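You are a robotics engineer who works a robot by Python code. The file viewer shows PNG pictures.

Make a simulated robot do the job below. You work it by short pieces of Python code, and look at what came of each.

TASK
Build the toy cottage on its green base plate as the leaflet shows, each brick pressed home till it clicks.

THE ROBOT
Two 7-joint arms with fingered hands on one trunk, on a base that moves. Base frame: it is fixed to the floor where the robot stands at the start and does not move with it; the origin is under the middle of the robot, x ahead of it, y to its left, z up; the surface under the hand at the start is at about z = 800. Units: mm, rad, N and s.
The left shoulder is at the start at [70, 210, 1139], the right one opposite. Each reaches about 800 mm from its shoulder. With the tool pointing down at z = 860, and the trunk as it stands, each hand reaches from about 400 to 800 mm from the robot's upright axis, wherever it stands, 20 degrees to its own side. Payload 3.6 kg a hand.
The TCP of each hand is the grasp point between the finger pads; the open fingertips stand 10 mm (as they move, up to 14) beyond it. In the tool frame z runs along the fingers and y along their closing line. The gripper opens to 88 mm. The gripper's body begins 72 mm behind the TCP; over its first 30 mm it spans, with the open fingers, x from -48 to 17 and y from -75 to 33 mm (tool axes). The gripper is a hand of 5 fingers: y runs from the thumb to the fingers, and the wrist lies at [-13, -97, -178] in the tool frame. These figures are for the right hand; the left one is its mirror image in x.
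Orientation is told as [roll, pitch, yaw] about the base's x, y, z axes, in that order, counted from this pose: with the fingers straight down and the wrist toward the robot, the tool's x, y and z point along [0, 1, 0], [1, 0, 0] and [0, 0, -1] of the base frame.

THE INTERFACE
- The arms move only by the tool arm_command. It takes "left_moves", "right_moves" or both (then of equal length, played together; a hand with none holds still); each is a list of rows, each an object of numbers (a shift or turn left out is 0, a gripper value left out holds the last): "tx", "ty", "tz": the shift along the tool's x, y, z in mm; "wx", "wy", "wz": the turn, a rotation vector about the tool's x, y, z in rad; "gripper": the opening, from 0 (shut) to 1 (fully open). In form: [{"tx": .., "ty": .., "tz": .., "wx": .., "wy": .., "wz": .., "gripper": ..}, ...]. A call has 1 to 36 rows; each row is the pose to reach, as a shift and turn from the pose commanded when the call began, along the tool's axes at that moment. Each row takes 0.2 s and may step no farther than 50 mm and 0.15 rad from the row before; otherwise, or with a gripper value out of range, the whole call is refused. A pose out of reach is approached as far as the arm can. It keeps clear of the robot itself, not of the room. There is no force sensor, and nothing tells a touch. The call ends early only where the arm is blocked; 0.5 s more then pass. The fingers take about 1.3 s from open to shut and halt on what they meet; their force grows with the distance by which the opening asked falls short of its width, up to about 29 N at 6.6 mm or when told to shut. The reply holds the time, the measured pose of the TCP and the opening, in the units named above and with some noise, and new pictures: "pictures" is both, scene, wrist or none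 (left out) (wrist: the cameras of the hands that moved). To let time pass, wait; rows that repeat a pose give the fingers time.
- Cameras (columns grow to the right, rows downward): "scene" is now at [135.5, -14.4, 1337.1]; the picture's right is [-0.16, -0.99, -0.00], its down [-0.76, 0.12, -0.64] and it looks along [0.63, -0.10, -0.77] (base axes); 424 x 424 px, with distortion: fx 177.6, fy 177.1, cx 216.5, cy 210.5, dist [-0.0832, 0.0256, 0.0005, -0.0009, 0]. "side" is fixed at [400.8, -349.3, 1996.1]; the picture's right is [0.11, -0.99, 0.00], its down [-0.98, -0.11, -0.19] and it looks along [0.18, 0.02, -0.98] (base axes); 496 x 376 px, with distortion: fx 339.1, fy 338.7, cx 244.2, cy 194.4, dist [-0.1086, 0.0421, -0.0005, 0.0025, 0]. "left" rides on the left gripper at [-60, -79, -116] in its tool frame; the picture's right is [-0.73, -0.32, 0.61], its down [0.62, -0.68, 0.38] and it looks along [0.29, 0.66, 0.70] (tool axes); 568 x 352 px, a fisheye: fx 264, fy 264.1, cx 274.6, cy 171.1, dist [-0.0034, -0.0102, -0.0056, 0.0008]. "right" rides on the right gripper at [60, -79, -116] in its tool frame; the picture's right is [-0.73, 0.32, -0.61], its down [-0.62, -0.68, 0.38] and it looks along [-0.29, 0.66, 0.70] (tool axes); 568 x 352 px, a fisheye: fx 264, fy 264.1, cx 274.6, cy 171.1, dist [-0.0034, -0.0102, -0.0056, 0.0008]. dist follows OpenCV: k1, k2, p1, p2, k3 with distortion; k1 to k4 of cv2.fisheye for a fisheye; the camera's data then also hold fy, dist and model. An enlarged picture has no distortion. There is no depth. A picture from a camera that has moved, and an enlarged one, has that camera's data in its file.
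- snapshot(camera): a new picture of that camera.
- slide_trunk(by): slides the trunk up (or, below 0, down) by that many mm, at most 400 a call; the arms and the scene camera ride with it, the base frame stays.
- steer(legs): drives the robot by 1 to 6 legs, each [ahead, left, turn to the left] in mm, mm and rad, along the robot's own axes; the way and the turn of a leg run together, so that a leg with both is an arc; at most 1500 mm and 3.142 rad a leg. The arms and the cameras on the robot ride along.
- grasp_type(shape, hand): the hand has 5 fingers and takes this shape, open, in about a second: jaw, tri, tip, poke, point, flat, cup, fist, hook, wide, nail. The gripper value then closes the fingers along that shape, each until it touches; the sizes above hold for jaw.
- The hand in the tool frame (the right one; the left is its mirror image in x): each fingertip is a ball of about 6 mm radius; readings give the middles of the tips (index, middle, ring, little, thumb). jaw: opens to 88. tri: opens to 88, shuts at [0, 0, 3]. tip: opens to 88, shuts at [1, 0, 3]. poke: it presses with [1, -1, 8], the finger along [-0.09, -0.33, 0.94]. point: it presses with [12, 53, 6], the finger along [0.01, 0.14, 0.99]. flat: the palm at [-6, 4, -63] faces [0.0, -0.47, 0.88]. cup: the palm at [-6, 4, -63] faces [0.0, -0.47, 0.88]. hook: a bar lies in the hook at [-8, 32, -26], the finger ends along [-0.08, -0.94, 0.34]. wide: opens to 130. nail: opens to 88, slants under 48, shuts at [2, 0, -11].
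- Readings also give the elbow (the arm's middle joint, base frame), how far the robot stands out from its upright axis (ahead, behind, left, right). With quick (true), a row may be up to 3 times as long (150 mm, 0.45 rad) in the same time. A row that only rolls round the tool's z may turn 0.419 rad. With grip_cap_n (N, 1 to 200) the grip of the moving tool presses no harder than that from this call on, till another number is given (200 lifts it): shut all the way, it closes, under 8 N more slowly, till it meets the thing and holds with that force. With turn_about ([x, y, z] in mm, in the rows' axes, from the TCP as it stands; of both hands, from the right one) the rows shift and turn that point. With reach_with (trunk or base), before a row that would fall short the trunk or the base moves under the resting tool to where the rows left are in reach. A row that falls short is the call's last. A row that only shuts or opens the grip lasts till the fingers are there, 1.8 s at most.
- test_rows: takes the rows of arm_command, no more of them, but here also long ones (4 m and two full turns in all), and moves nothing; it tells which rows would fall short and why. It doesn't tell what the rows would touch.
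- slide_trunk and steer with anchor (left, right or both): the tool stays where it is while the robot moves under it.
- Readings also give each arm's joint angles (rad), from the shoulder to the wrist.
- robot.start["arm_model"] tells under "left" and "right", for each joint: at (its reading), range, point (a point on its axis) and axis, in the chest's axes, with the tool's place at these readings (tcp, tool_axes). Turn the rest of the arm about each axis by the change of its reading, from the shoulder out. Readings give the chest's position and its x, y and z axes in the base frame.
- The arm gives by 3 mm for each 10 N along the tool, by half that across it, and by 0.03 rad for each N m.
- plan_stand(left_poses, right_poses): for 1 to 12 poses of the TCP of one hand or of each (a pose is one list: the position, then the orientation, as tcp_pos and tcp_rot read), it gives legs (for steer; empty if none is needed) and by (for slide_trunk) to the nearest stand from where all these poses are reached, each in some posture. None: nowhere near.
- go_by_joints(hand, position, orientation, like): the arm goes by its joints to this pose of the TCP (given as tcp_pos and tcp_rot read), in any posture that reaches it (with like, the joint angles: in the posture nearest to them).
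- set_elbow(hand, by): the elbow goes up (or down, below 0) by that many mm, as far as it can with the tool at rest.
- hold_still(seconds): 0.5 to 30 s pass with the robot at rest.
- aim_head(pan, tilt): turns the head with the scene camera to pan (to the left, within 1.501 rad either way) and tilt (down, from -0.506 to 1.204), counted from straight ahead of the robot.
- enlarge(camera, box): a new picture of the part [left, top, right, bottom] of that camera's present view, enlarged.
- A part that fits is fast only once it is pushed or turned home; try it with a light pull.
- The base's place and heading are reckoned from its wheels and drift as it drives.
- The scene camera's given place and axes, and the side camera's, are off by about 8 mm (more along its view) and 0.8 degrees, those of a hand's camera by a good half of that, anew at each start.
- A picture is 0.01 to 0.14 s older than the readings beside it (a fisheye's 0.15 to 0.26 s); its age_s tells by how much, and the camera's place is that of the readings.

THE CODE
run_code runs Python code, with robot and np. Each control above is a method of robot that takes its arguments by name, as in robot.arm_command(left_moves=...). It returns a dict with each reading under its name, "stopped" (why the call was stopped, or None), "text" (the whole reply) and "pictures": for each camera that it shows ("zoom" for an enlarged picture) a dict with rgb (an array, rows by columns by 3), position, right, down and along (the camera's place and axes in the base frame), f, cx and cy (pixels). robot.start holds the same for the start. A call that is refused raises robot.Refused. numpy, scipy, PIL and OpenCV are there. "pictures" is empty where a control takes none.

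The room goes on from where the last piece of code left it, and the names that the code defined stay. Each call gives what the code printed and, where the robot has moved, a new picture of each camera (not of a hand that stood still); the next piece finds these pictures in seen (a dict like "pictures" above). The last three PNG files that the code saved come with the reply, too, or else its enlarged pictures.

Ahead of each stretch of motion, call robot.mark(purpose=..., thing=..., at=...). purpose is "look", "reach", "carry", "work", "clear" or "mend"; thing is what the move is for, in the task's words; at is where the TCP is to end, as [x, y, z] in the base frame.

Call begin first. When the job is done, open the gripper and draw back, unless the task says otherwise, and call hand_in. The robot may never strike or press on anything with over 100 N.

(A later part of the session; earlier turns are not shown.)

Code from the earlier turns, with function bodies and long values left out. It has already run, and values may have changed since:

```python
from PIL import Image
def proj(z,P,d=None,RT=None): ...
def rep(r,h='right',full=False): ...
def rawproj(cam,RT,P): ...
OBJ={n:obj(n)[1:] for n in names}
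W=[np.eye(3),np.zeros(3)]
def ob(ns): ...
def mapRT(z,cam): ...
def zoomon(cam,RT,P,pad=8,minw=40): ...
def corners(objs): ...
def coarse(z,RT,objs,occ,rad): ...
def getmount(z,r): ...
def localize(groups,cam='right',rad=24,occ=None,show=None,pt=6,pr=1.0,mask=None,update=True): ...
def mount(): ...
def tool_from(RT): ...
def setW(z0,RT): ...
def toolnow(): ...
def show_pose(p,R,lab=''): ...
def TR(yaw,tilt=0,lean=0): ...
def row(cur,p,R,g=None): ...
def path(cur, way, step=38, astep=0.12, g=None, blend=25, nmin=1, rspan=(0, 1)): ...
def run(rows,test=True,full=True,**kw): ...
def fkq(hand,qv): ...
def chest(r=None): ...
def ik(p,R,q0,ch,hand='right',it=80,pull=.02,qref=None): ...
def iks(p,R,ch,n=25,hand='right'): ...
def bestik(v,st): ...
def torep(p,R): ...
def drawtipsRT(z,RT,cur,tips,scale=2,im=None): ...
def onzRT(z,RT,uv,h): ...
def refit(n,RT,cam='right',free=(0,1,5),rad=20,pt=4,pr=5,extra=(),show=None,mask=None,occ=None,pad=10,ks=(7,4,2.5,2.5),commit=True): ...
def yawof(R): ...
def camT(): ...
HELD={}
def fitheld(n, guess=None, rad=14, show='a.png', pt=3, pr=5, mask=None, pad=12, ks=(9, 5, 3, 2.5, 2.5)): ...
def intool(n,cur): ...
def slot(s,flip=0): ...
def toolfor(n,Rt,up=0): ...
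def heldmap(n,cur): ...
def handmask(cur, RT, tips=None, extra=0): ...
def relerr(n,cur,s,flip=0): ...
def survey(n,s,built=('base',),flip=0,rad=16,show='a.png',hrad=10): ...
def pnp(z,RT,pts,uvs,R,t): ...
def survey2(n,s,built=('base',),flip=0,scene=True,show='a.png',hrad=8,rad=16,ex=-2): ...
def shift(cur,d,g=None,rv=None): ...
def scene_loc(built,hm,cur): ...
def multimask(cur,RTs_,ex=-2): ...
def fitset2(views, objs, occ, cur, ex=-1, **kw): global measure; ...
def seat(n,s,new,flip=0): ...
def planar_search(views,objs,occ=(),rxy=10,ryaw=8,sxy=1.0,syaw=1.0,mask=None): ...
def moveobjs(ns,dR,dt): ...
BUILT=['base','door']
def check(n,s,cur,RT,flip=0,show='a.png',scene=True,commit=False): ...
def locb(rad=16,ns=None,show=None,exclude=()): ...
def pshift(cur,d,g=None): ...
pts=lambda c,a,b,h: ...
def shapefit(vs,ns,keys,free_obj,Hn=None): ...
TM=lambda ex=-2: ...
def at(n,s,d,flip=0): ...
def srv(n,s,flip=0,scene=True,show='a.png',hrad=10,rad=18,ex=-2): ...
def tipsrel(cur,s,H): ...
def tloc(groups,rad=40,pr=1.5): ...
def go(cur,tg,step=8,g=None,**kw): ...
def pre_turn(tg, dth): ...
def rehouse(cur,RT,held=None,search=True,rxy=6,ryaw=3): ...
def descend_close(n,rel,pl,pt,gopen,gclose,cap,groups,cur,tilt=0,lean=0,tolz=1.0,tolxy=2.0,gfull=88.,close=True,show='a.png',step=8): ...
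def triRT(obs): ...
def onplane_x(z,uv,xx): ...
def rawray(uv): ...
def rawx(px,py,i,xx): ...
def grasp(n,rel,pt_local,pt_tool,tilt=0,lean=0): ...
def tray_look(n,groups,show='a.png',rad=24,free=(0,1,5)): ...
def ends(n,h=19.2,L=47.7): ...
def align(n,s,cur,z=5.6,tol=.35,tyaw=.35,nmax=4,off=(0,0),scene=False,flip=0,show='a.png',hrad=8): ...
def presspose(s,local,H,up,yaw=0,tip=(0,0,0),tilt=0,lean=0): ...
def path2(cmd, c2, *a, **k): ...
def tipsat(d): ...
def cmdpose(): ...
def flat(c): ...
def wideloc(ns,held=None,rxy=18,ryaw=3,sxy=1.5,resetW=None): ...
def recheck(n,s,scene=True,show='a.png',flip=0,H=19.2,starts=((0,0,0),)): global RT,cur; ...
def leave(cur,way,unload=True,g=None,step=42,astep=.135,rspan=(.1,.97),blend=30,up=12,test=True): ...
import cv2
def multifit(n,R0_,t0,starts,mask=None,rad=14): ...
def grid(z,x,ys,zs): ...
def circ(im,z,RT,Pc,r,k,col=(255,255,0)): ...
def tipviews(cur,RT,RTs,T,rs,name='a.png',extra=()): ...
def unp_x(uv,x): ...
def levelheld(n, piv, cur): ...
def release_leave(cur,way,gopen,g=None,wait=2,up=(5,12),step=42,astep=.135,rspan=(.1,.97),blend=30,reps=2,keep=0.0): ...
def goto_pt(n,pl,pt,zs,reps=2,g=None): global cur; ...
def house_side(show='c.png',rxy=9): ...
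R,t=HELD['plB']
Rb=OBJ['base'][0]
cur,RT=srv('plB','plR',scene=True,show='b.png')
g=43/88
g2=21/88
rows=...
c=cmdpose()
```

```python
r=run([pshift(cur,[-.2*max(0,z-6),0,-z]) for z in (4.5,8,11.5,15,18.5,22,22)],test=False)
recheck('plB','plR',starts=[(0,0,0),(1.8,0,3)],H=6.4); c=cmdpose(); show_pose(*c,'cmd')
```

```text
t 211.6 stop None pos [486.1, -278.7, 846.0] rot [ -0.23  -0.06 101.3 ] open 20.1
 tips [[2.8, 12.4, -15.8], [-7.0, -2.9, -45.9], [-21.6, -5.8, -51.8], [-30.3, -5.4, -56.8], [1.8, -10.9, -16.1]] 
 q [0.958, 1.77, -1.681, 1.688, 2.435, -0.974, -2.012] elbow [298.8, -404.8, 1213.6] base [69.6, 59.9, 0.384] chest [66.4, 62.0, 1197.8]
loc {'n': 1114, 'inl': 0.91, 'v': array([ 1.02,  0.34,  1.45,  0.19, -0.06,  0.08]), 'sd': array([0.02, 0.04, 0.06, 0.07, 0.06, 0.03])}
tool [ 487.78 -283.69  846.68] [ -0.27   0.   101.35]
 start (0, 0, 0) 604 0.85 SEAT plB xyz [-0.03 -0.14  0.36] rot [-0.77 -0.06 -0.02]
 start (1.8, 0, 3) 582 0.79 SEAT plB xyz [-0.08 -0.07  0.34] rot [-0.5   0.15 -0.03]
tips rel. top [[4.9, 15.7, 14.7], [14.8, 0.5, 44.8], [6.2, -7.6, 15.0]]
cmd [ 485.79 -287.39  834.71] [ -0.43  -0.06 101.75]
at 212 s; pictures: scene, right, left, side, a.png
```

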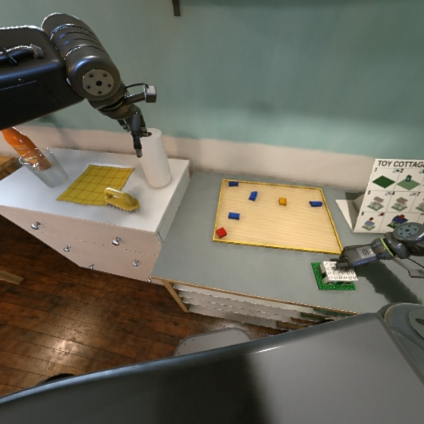

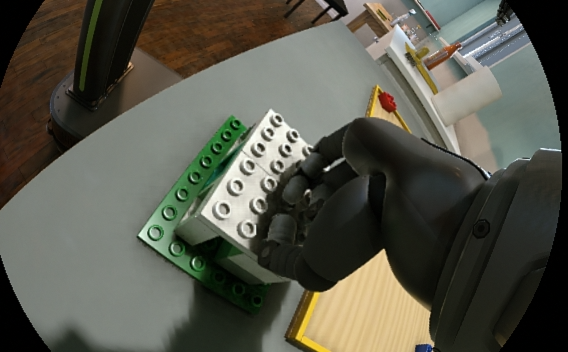

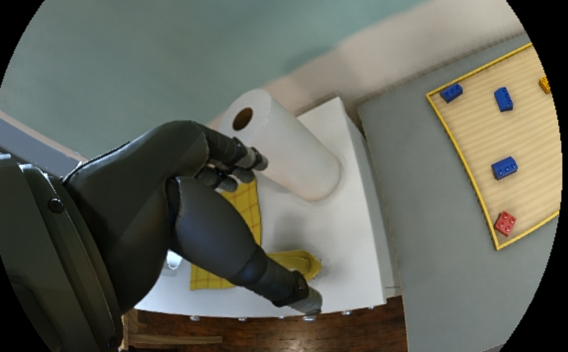

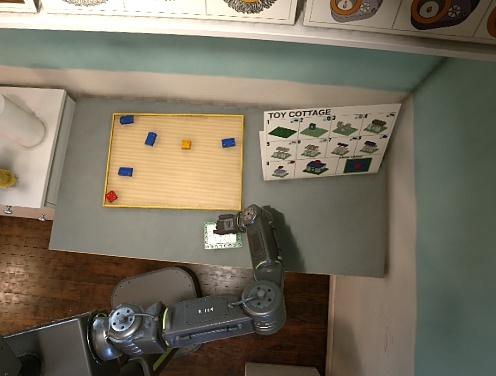

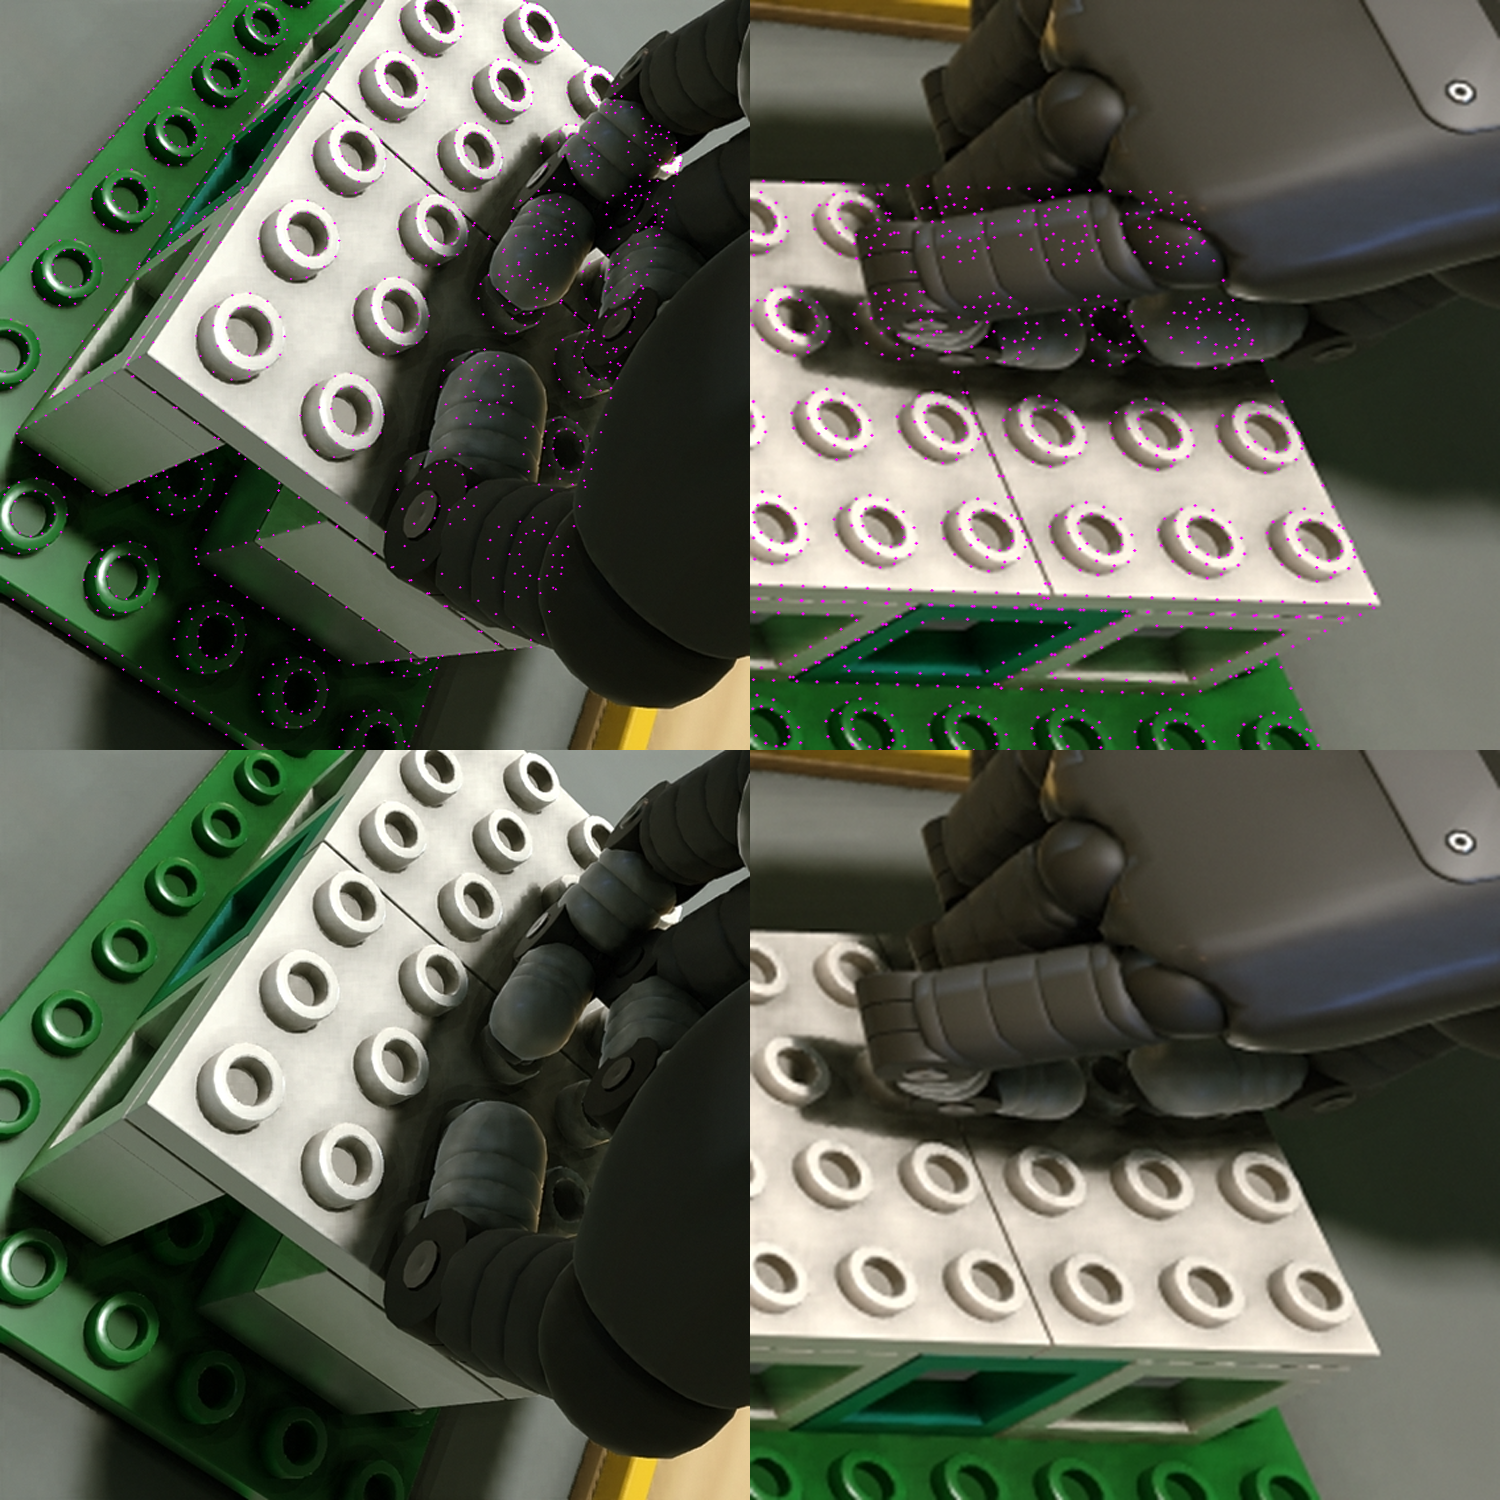

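```python
r=run([dict(tz=1.5,wx=-.01),dict(tz=3,wx=-.02),dict(tz=3,wx=-.02),dict(tz=3,wx=-.02)],test=False)
recheck('plB','plR',starts=[(0,0,0),(.36,-.77,0)],H=6.4); c=cmdpose(); show_pose(*c,'cmd')
```

```text
t 213.0 stop None pos [485.5, -280.1, 846.1] rot [ -0.46  -0.97 101.53] open 21.3
 tips [[2.2, 13.0, -14.4], [-7.3, -3.0, -42.5], [-20.9, -5.6, -48.9], [-30.6, -5.7, -53.7], [0.6, -10.0, -15.5]] 
 q [0.962, 1.765, -1.691, 1.67, 2.464, -0.984, -2.046] elbow [296.3, -409.0, 1214.3] base [69.6, 59.9, 0.384] chest [65.9, 62.6, 1198.3]
loc {'n': 1131, 'inl': 0.89, 'v': array([-0.1 ,  0.69, -0.3 , -0.1 ,  0.06,  0.03]), 'sd': array([0.02, 0.04, 0.06, 0.08, 0.06, 0.03])}
tool [ 487.34 -284.46  846.16] [ -0.51  -1.04 101.48]
 start (0, 0, 0) 586 0.86 SEAT plB xyz [-0.06 -0.17  0.03] rot [-0.09 -0.03 -0.07]
 start (0.36, -0.77, 0) 586 0.86 SEAT plB xyz [-0.06 -0.17  0.03] rot [-0.1  -0.03 -0.07]
tips rel. top [[4.8, 15.3, 13.0], [14.4, -1.0, 40.9], [6.8, -7.6, 13.7]]
cmd [ 485.44 -288.29  832.29] [ -0.35  -1.18 101.72]
at 213 s; pictures: scene, side, a.png
```

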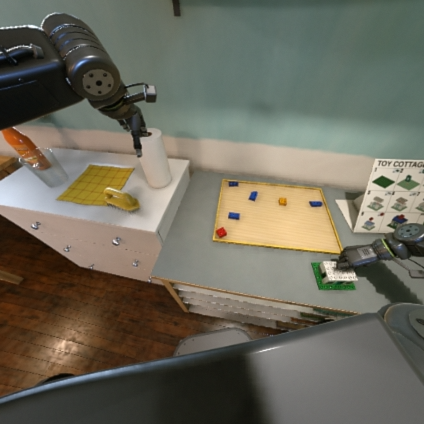

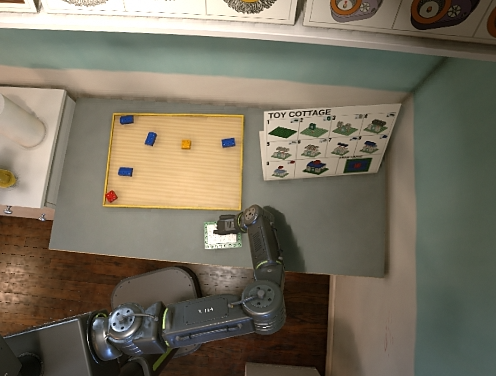

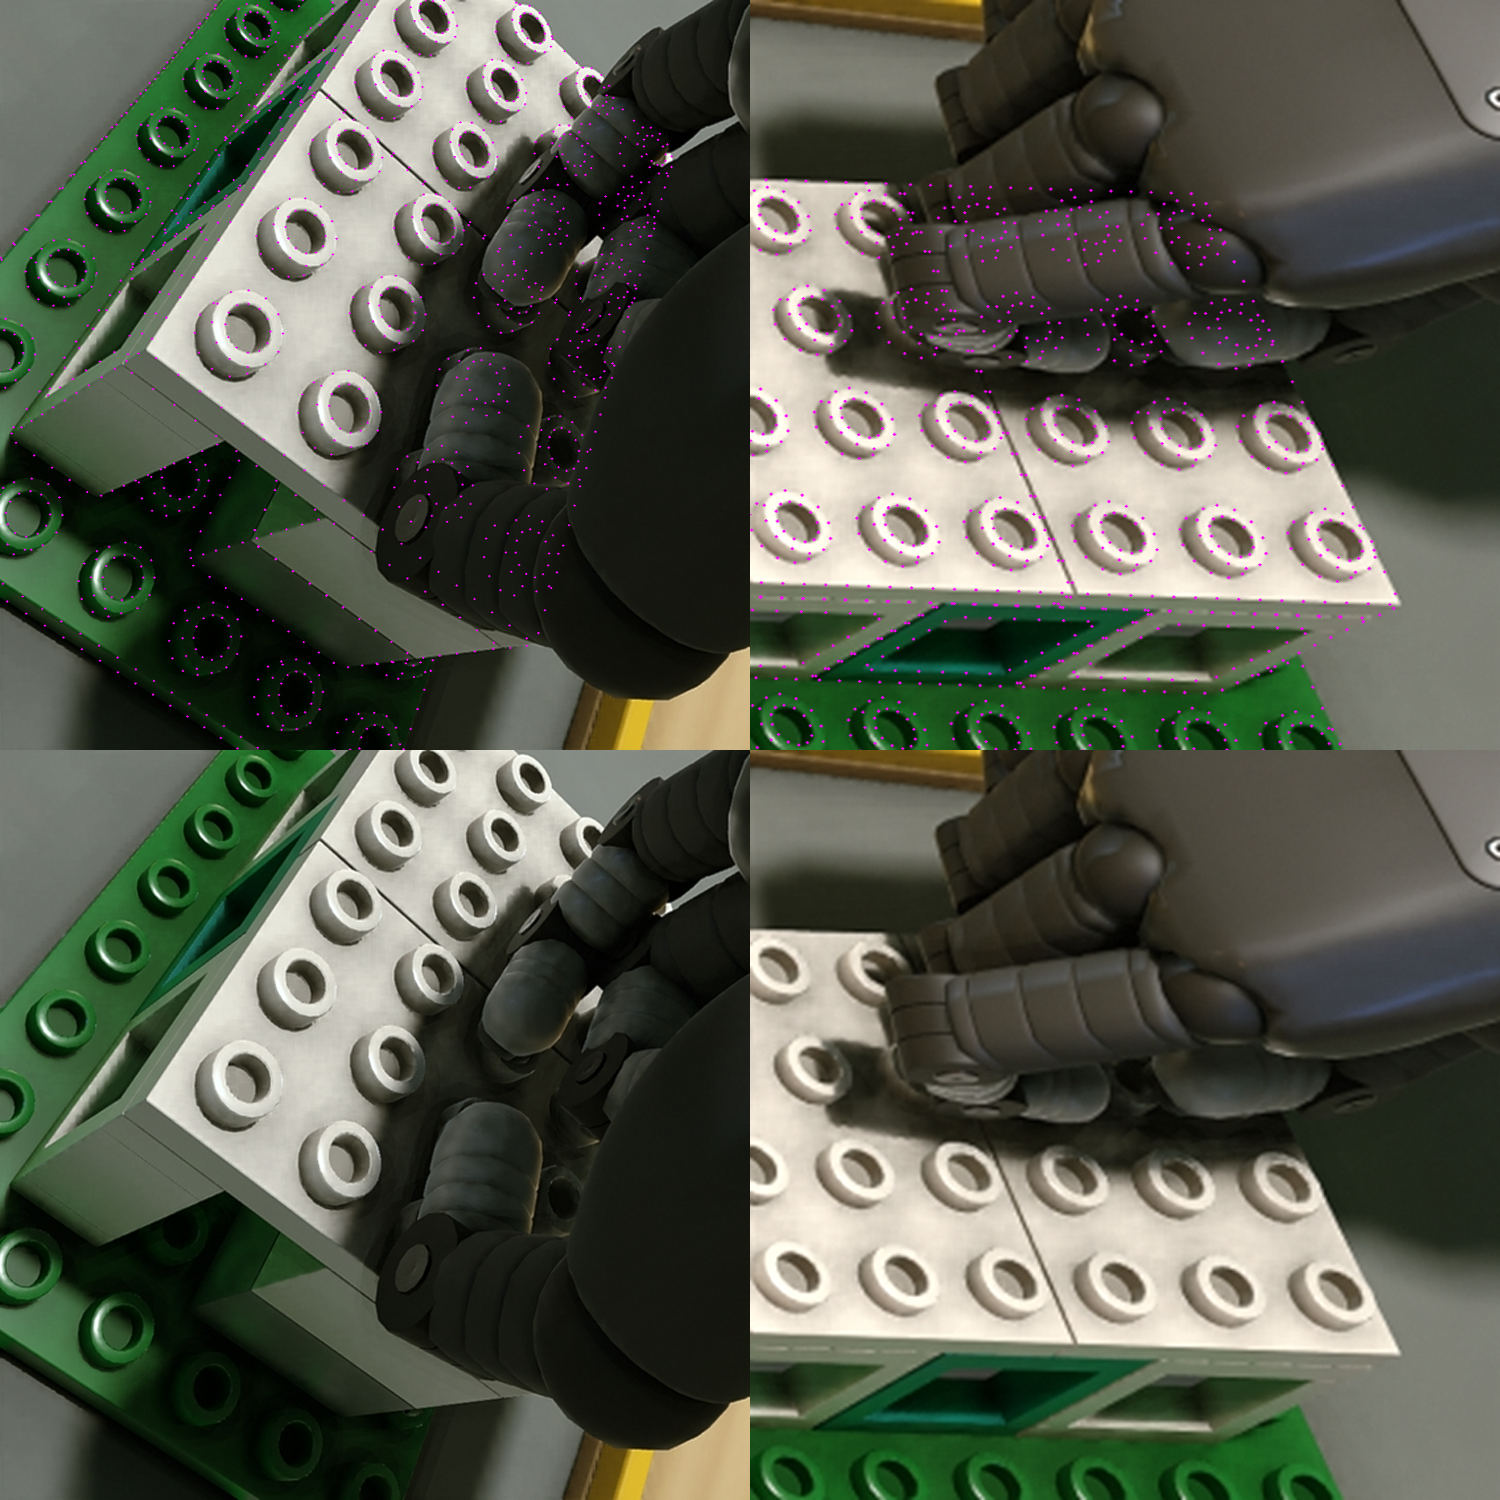

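```python
OBJ['plB']=slot('plR')
T={'s1+':(655,119,822,91.6),'s1-':(655,119,822,-88.4),'s2+':(861,151,822,102.9),'s2-':(861,151,822,-77.1),'s3-':(795,43,822,-10.8),'s4+':(806,-245,822,104.9),'s4-':(806,-245,822,-75.1),'bL':(485,-238,868,100.6),'fR':(470,-290,868,100.6),'red':(565,155,826,41.6)}
import time; t0=time.time()
for cz,tl in ((1200,0),(1140,0),(1170,-18)):
  print('chest',cz,'tilt',tl)
  for hd in (22,35,48,60):
    print(hd,{k:round(float(bestik(v+(tl,),(69.6,60,hd,cz))[0]),2) for k,v in T.items()})
print(time.time()-t0)
```

```text
chest 1200 tilt 0
22 {'s1+': 0.63, 's1-': -1.0, 's2+': -1.0, 's2-': -1.0, 's3-': 0.47, 's4+': -1.0, 's4-': 0.24, 'bL': 0.48, 'fR': 0.39, 'red': 0.52}
35 {'s1+': 0.76, 's1-': 0.03, 's2+': -1.0, 's2-': -1.0, 's3-': 0.44, 's4+': -1.0, 's4-': 0.24, 'bL': 0.45, 'fR': 0.35, 'red': 0.45}
48 {'s1+': 0.84, 's1-': 0.01, 's2+': -1.0, 's2-': -1.0, 's3-': 0.47, 's4+': -1.0, 's4-': 0.34, 'bL': 0.17, 'fR': 0.14, 'red': 0.31}
60 {'s1+': 0.46, 's1-': -1.0, 's2+': -1.0, 's2-': -1.0, 's3-': 0.58, 's4+': -1.0, 's4-': 0.58, 'bL': 0.0, 'fR': -1.0, 'red': 0.22}
chest 1140 tilt 0
22 {'s1+': 0.58, 's1-': -1.0, 's2+': -1.0, 's2-': -1.0, 's3-': 0.4, 's4+': -1.0, 's4-': 0.15, 'bL': 0.36, 'fR': 0.28, 'red': 0.46}
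35 {'s1+': 0.68, 's1-': -1.0, 's2+': -1.0, 's2-': -1.0, 's3-': 0.35, 's4+': -1.0, 's4-': 0.13, 'bL': 0.35, 'fR': 0.27, 'red': 0.33}
48 {'s1+': 0.76, 's1-': -1.0, 's2+': -1.0, 's2-': -1.0, 's3-': 0.36, 's4+': -1.0, 's4-': 0.17, 'bL': 0.09, 'fR': 0.07, 'red': 0.18}
60 {'s1+': 0.68, 's1-': -1.0, 's2+': -1.0, 's2-': -1.0, 's3-': 0.47, 's4+': -1.0, 's4-': 0.44, 'bL': -1.0, 'fR': -1.0, 'red': 0.09}
chest 1170 tilt -18
22 {'s1+': 0.87, 's1-': -1.0, 's2+': -1.0, 's2-': -1.0, 's3-': 0.25, 's4+': -1.0, 's4-': -1.0, 'bL': 0.48, 'fR': 0.46, 'red': 0.22}
35 {'s1+': 0.73, 's1-': -1.0, 's2+': -1.0, 's2-': -1.0, 's3-': 0.21, 's4+': -1.0, 's4-': -1.0, 'bL': 0.2, 'fR': 0.15, 'red': 0.13}
48 {'s1+': 0.59, 's1-': -1.0, 's2+': 0.16, 's2-': -1.0, 's3-': 0.17, 's4+': -1.0, 's4-': 0.09, 'bL': -1.0, 'fR': -1.0, 'red': 0.06}
60 {'s1+': 0.52, 's1-': -1.0, 's2+': 0.46, 's2-': -1.0, 's3-': 0.2, 's4+': -1.0, 's4-': 0.22, 'bL': -1.0, 'fR': -1.0, 'red': 0.09}
7.818356513977051
at 213 s; pictures: none, as the robot has not moved
```

```python
for cz in (1200,1160):
  for tl in (-12,-16,-20,-24):
    print(cz,tl,{hd:round(float(bestik((861,151,814,102.9,tl),(69.6,60,hd,cz))[0]),2) for hd in (45,50,55,60,66)})
print({tl:round(float(bestik((485,-238,858,100.6,tl),(69.6,60,22,1200))[0]),2) for tl in (-16,-20,-24)})
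```

```text
1200 -12 {45: -1.0, 50: -1.0, 55: -1.0, 60: -1.0, 66: -1.0}
1200 -16 {45: -1.0, 50: -1.0, 55: -1.0, 60: 0.16, 66: 0.37}
1200 -20 {45: -1.0, 50: -1.0, 55: 0.37, 60: 0.5, 66: 0.5}
1200 -24 {45: -1.0, 50: 0.42, 55: 0.57, 60: 0.59, 66: 0.45}
1160 -12 {45: -1.0, 50: -1.0, 55: -1.0, 60: 0.24, 66: 0.3}
1160 -16 {45: -1.0, 50: -1.0, 55: 0.37, 60: 0.42, 66: 0.39}
1160 -20 {45: -1.0, 50: 0.44, 55: 0.5, 60: 0.52, 66: 0.24}
1160 -24 {45: 0.5, 50: 0.56, 55: 0.59, 60: 0.49, 66: 0.1}
{-16: 0.55, -20: 0.51, -24: 0.43}
at 213 s; pictures: none, as the robot has not moved
```

```python
dth=np.radians(36)
plS=[-3.0,0,19.2-4.5]; ptS=np.array([1.2,.4,-8.3])
tg=grasp('s2',90,plS,ptS,tilt=-20)
pre=pre_turn((np.array([690.,62.,905.]),tg[1]),dth); show_pose(*pre,'pre')
robot.mark(purpose='reach',thing='blue roof slope',at=[round(float(v),1) for v in W[0].T@(tg[0]-W[1])])
rows=leave(cur,[cur[0]+[5,0,42],pre],g=(21/88,53/88,.3,.9),up=13,step=36,astep=.12,rspan=(.15,1))
r=run(rows[:-1],test=False)
r=rep(robot.steer(legs=[[0,0,dth]]),full=True)
```

```text
pre [ 574.44 -304.2   905.  ] [-20.    0.   66.9]
cmd [ 485.44 -288.29  832.29] [ -0.35  -1.18 101.72]
14 every row is in reach
right fingertips at the last pose, as now bent (base frame): [[572.0, -284.0, 919.0], [566.0, -299.0, 948.0], [575.0, -306.0, 959.0], [582.0, -309.0, 967.0], [565.0, -306.0, 920.0]]
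t 216.2 stop None pos [573.0, -300.8, 904.5] rot [-19.6   -0.06  66.63] open 51.4
 tips [[0.1, 32.4, -8.2], [-6.5, -4.0, -38.9], [-21.9, -6.7, -46.3], [-30.2, -7.6, -52.0], [-0.8, -33.9, -9.5]] 
 q [1.087, 1.941, -1.681, 1.873, 2.34, -0.419, -1.599] elbow [250.5, -414.7, 1236.7] base [69.6, 59.9, 0.384] chest [70.2, 58.2, 1202.8]
t 218.5 stop None pos [688.2, 72.0, 903.0] rot [-19.6   -0.11 103.19] open 51.4
 tips [[0.1, 32.4, -8.2], [-6.5, -4.0, -38.9], [-21.9, -6.7, -46.3], [-30.2, -7.6, -52.0], [-0.8, -33.9, -9.5]] 
 q [1.087, 1.941, -1.682, 1.874, 2.34, -0.419, -1.6] elbow [494.9, -214.8, 1236.7] base [64.2, 59.6, 1.02] chest [69.9, 58.6, 1202.7]
at 218 s; pictures: scene, right, left, side
```

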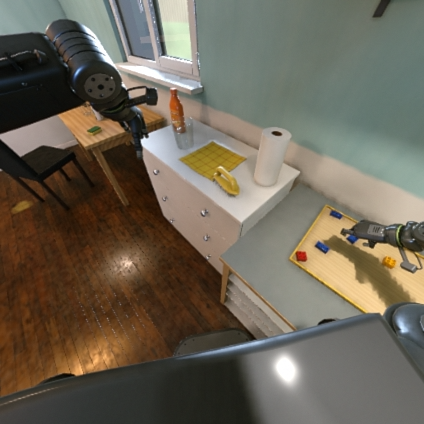

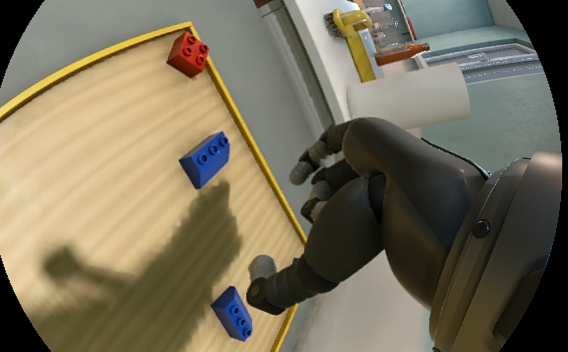

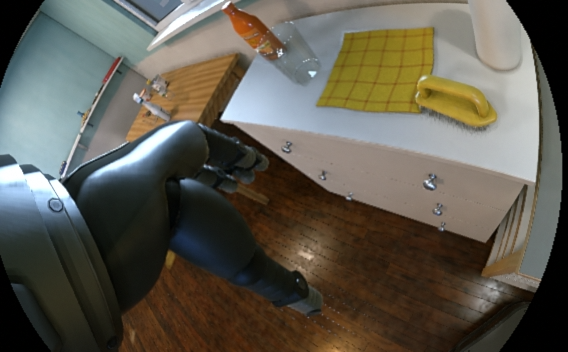

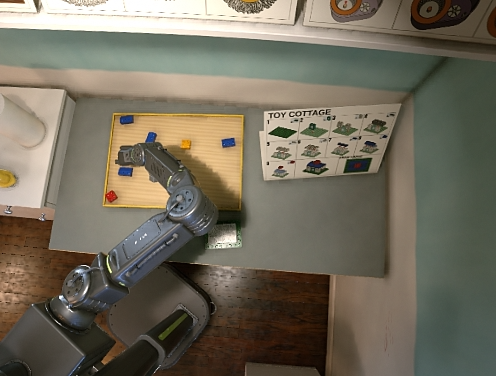

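```python
cur=toolnow(); hov=(tg[0]+[0,0,36],tg[1])
rows=path(cur,[hov[0]+[-35,-15,22],hov],step=36,blend=25); rows+=rows[-1:]*2
t=robot.test_rows(right_moves=rows+[row(cur,tg[0]+[3,0,0],tg[1])])['text']; print(t[:500])
if t.startswith('every'):
    r=run(rows,test=False)
    zz,RT=wideloc(['s2'],rxy=12,ryaw=2,sxy=1)
    cur,RT=tray_look('s2',[['s2'],['s1'],['red'],['s3']],rad=16,show='b.png')
    print('pt in tool',(OBJ['s2'][1]+OBJ['s2'][0]@plS-cur[0])@cur[1])
```

```text
right hand would fall short: row 11 (row 11: the arm is stretched; short by 7.0 mm and 0.0 rad; the last pose is in reach with the trunk moved by -50.0 mm; with reach_with the robot looks for a place from which the rows are in reach)
right fingertips at the last pose, as now bent (base frame): [[860.0, 187.0, 816.0], [864.0, 151.0, 847.0], [875.0, 151.0, 859.0], [881.0, 152.0, 867.0], [874.0, 123.0, 817.0]]
at 218 s; pictures: scene, side
```

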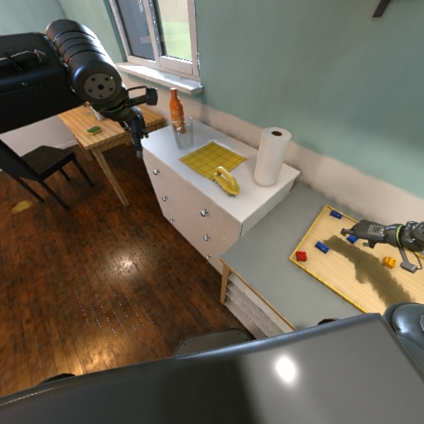

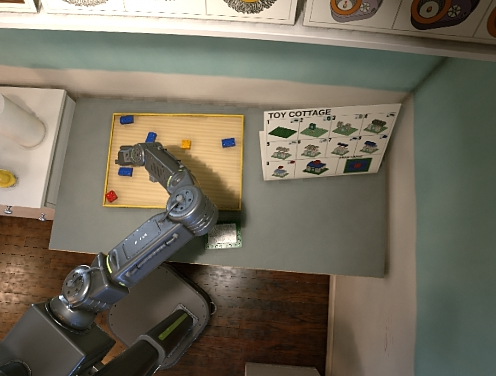

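```python
for tl in (-24,-26,-28):
    tg=grasp('s2',90,plS,ptS,tilt=tl); hov=(tg[0]+[0,0,36],tg[1])
    rows=path(cur,[hov[0]+[-35,-15,22],hov],step=36,blend=25); rows+=rows[-1:]*2
    t=robot.test_rows(right_moves=rows+[row(cur,tg[0]+[6,0,0],tg[1])])['text']; print(tl,t[:200])
    if t.startswith('every'): break
if t.startswith('every'):
    r=run(rows,test=False)
    zz,RT=wideloc(['s2'],rxy=12,ryaw=2,sxy=1)
    cur,RT=tray_look('s2',[['s2'],['s1'],['red'],['s3']],rad=16,show='b.png')
    print('pt in tool',(OBJ['s2'][1]+OBJ['s2'][0]@plS-cur[0])@cur[1])
```

```text
-24 every row is in reach
right fingertips at the last pose, as now bent (base frame): [[863.0, 187.0, 816.0], [864.0, 150.0, 847.0], [875.0, 151.0, 859.0], [880.0, 151.0, 868.0], [877.0, 123.0, 817.0]]
t 220.7 stop None pos [867.7, 156.2, 844.1] rot [-23.66   0.17 102.73] open 51.4
 tips [[0.1, 32.4, -8.2], [-6.5, -4.0, -38.9], [-21.9, -6.7, -46.3], [-30.2, -7.6, -52.0], [-0.8, -33.9, -9.5]] 
 q [1.016, 1.234, -1.527, 0.749, 2.655, -0.745, -1.993] elbow [580.6, -48.7, 1134.8] base [64.2, 59.6, 1.018] chest [69.6, 60.5, 1201.5]
search (np.float64(-1.0), np.float64(10.0), np.float64(1.0))
tool [866.58 142.39 845.56] [-23.68  -0.05 101.68]
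loc {'n': 544, 'inl': 0.85, 'v': array([-1.32, -0.68,  0.67,  0.  , -0.33, -0.16]), 'sd': array([0.03, 0.04, 0.18, 0.07, 0.08, 0.02])}
tool [868.01 143.48 844.04] [-23.35  -0.11 101.84]
s2 [865.13 152.39 802.68] [ 0.    0.   12.94] {'n': 194, 'inl': 0.83, 'v': array([-0.  , -0.02,  0.  ,  0.  ,  0.  ,  0.03]), 'sd': array([0.03, 0.03, 0.  , 0.  , 0.  , 0.09])}
pt in tool [14.24  9.2  22.91]
at 221 s; pictures: scene, right, side, b.png
```

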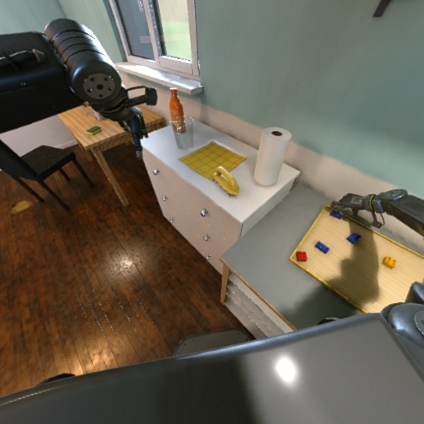

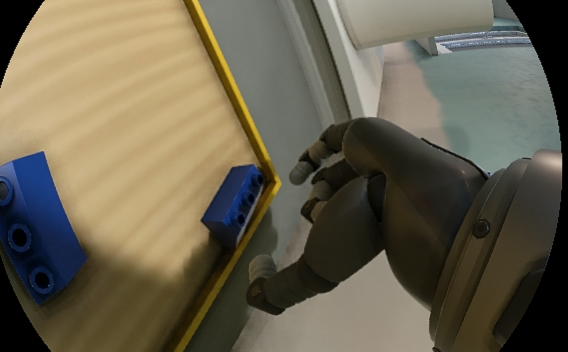

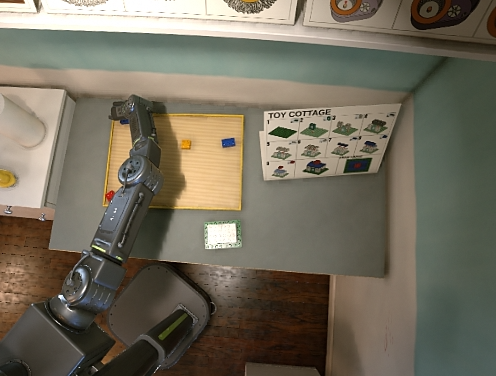

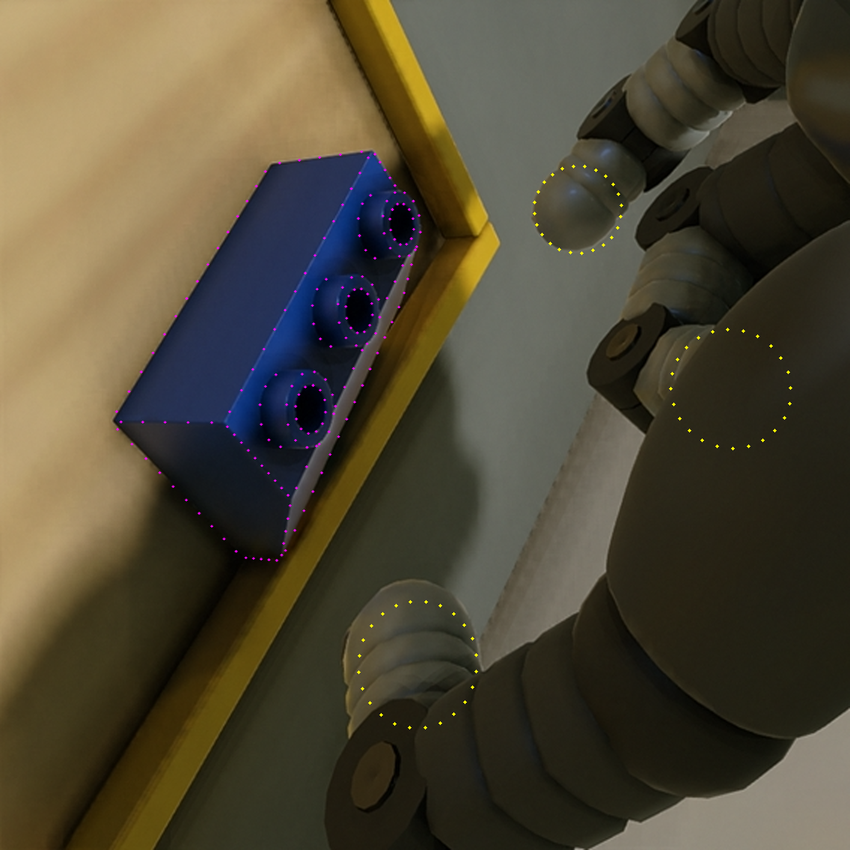

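```python
ptS=np.array([1.2,.2,-8.3])
tg=grasp('s2',90,plS,ptS,tilt=-24); t1=(tg[0]+[0,0,15],tg[1])
rows=path(cur,[t1],step=9); rows+=rows[-1:]*2
r=run(rows,test=False,full=False)
cur,RT=tray_look('s2',[['s2'],['s3']],rad=14,show='b.png')
tg=grasp('s2',90,plS,ptS,tilt=-24); print('to go (brick frame)',OBJ['s2'][0].T@(tg[0]-cur[0]))
```

```text
t 222.6 stop None pos [864.1, 166.5, 826.8] rot [-24.58   0.17 104.11] open 51.4
loc {'n': 485, 'inl': 0.81, 'v': array([0.47, 0.88, 0.47, 0.08, 0.31, 0.03]), 'sd': array([0.03, 0.02, 0.06, 0.06, 0.09, 0.02])}
tool [866.34 152.23 826.14] [-24.47   0.22 103.11]
s2 [865.23 152.42 802.68] [ 0.    0.   12.81] {'n': 182, 'inl': 0.75, 'v': array([ 0.09,  0.03,  0.  ,  0.  ,  0.  , -0.13]), 'sd': array([0.03, 0.04, 0.  , 0.  , 0.  , 0.11])}
to go (brick frame) [  0.43   0.23 -15.85]
at 223 s; pictures: scene, right, side, b.png
```

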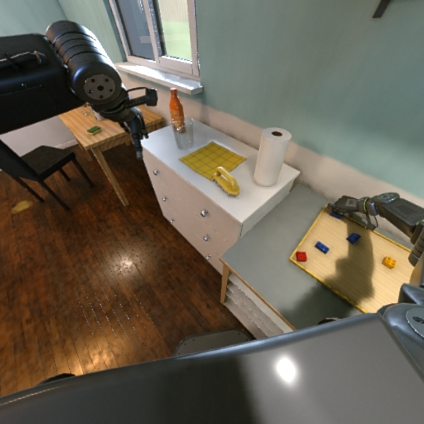

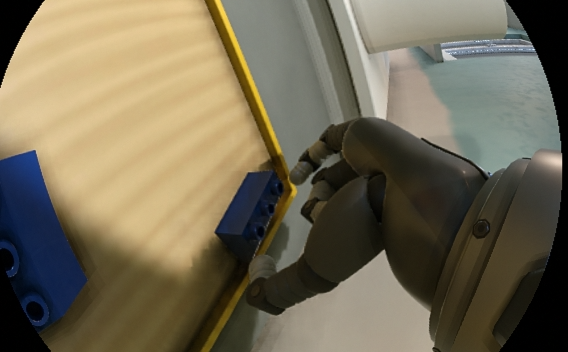

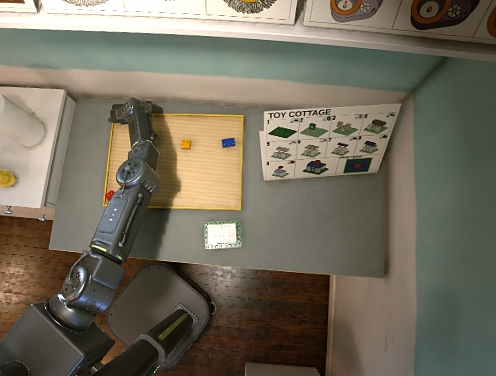

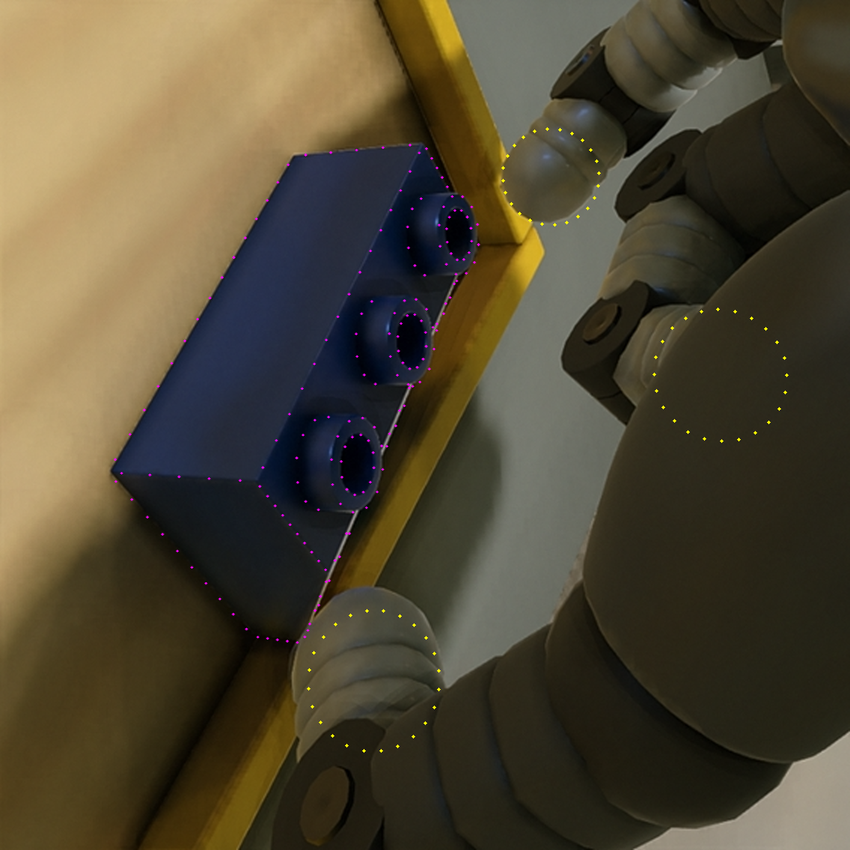

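```python
RTt=camT()
z=zoomon('right',RTt,np.array([[1,35,-8.],[-7,0,-35],[1,-10,0],[0,30,-35]]),pad=10)
def grid(z,x,ys,zs):
    im=np.ascontiguousarray(np.array(Image.fromarray(np.clip(255*(z['rgb']/255.)**.5,0,255).astype(np.uint8)).resize((1000,1000),Image.LANCZOS))); k=1000/z['rgb'].shape[1]
    for y in ys:
        for zz in zs:
            u,v=proj(z,np.array([[x,y,zz]],float),RT=RTt)[0]*k; cv2.circle(im,(int(u),int(v)),2,(255,0,255),-1)
            if zz==zs[-1]: cv2.putText(im,str(y),(int(u)-25,int(v)+15),0,.5,(255,0,0),1)
            if y==ys[0]: cv2.putText(im,'z%d'%zz,(int(u)-35,int(v)+5),0,.5,(0,0,255),1)
    return im
Image.fromarray(grid(z,-.5,list(range(-5,45,5)),list(range(-45,-9,5)))).save('a.png')
```

```text
at 223 s; pictures: a.png
```

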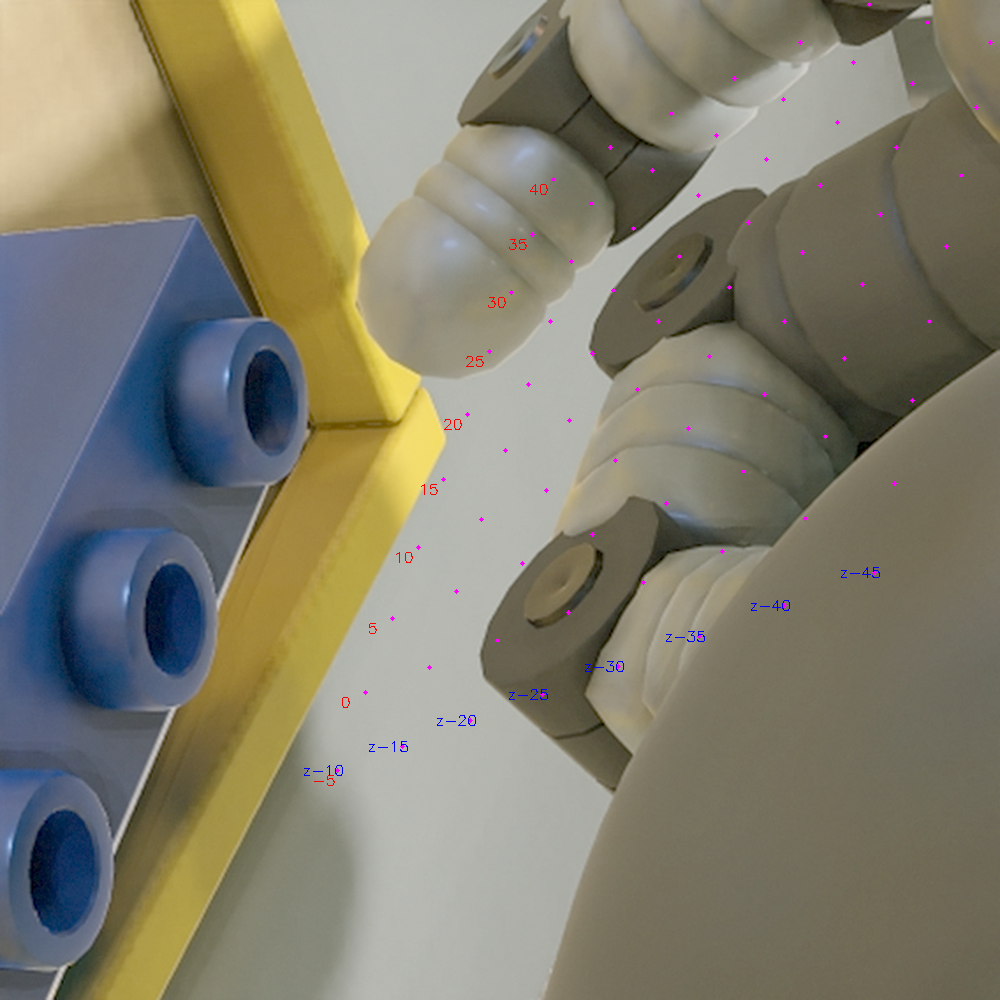

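```python
d=tg[0]-cur[0]
r=run([shift(cur,d*s_) for s_ in (.3,.65,.9,1,1,1)],test=False,full=False)
cur,RT=tray_look('s2',[['s2'],['s3']],rad=14,show='b.png')
tg=grasp('s2',90,plS,ptS,tilt=-24); e=OBJ['s2'][0].T@(tg[0]-cur[0]); print('to go (brick frame)',e)
if abs(e).max()<2:
    r=run([dict(gripper=34/88)]*2,test=False,grip_cap_n=10)
    fitheld('s2',intool('s2',cur),rad=16,mask=TM(),show='a.png'); R,t=HELD['s2']
    print('tips in brick',((np.array(r['right_fingertips'])[[0,4]]+[.3,1.2,3]-t)@R).round(1))
```

```text
t 224.0 stop None pos [866.3, 166.0, 809.3] rot [-24.58   0.17 104.05] open 51.4
loc {'n': 427, 'inl': 0.79, 'v': array([-0.22, -0.15,  0.01, -0.06, -0.23,  0.12]), 'sd': array([0.03, 0.02, 0.05, 0.06, 0.11, 0.02])}
tool [868.28 151.   809.89] [-24.3    0.13 103.07]
s2 [865.23 152.42 802.68] [ 0.    0.   12.78] {'n': 160, 'inl': 0.71, 'v': array([ 0.  ,  0.  ,  0.  ,  0.  ,  0.  , -0.03]), 'sd': array([0.03, 0.05, 0.  , 0.  , 0.  , 0.13])}
to go (brick frame) [-1.19  1.86  0.4 ]
t 225.5 stop None pos [866.3, 166.1, 809.4] rot [-24.58   0.17 104.05] open 42.1
 tips [[0.0, 27.0, -11.0], [-7.0, -2.7, -47.4], [-20.3, -5.7, -51.5], [-30.3, -5.4, -55.7], [0.3, -26.8, -10.8]] 
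 q [0.845, 1.098, -1.244, 0.56, 2.541, -0.806, -2.072] elbow [574.2, -18.3, 1100.1] base [64.2, 59.6, 1.018] chest [70.3, 59.6, 1201.6]
held s2 t [4.97 1.86 4.33] zaxis [-0.386, -0.004, -0.922] {'n': 157, 'inl': 0.86, 'v': array([-0.17, -0.25, -1.25, -0.55, -1.58, -1.01]), 'sd': array([0.08, 0.15, 0.17, 0.17, 0.2 , 0.12])}
tips in brick [[ -0.1  26.4  13.1]
 [ -1.1 -27.4  13. ]]
at 226 s; pictures: scene, right, side, b.png, a.png
```

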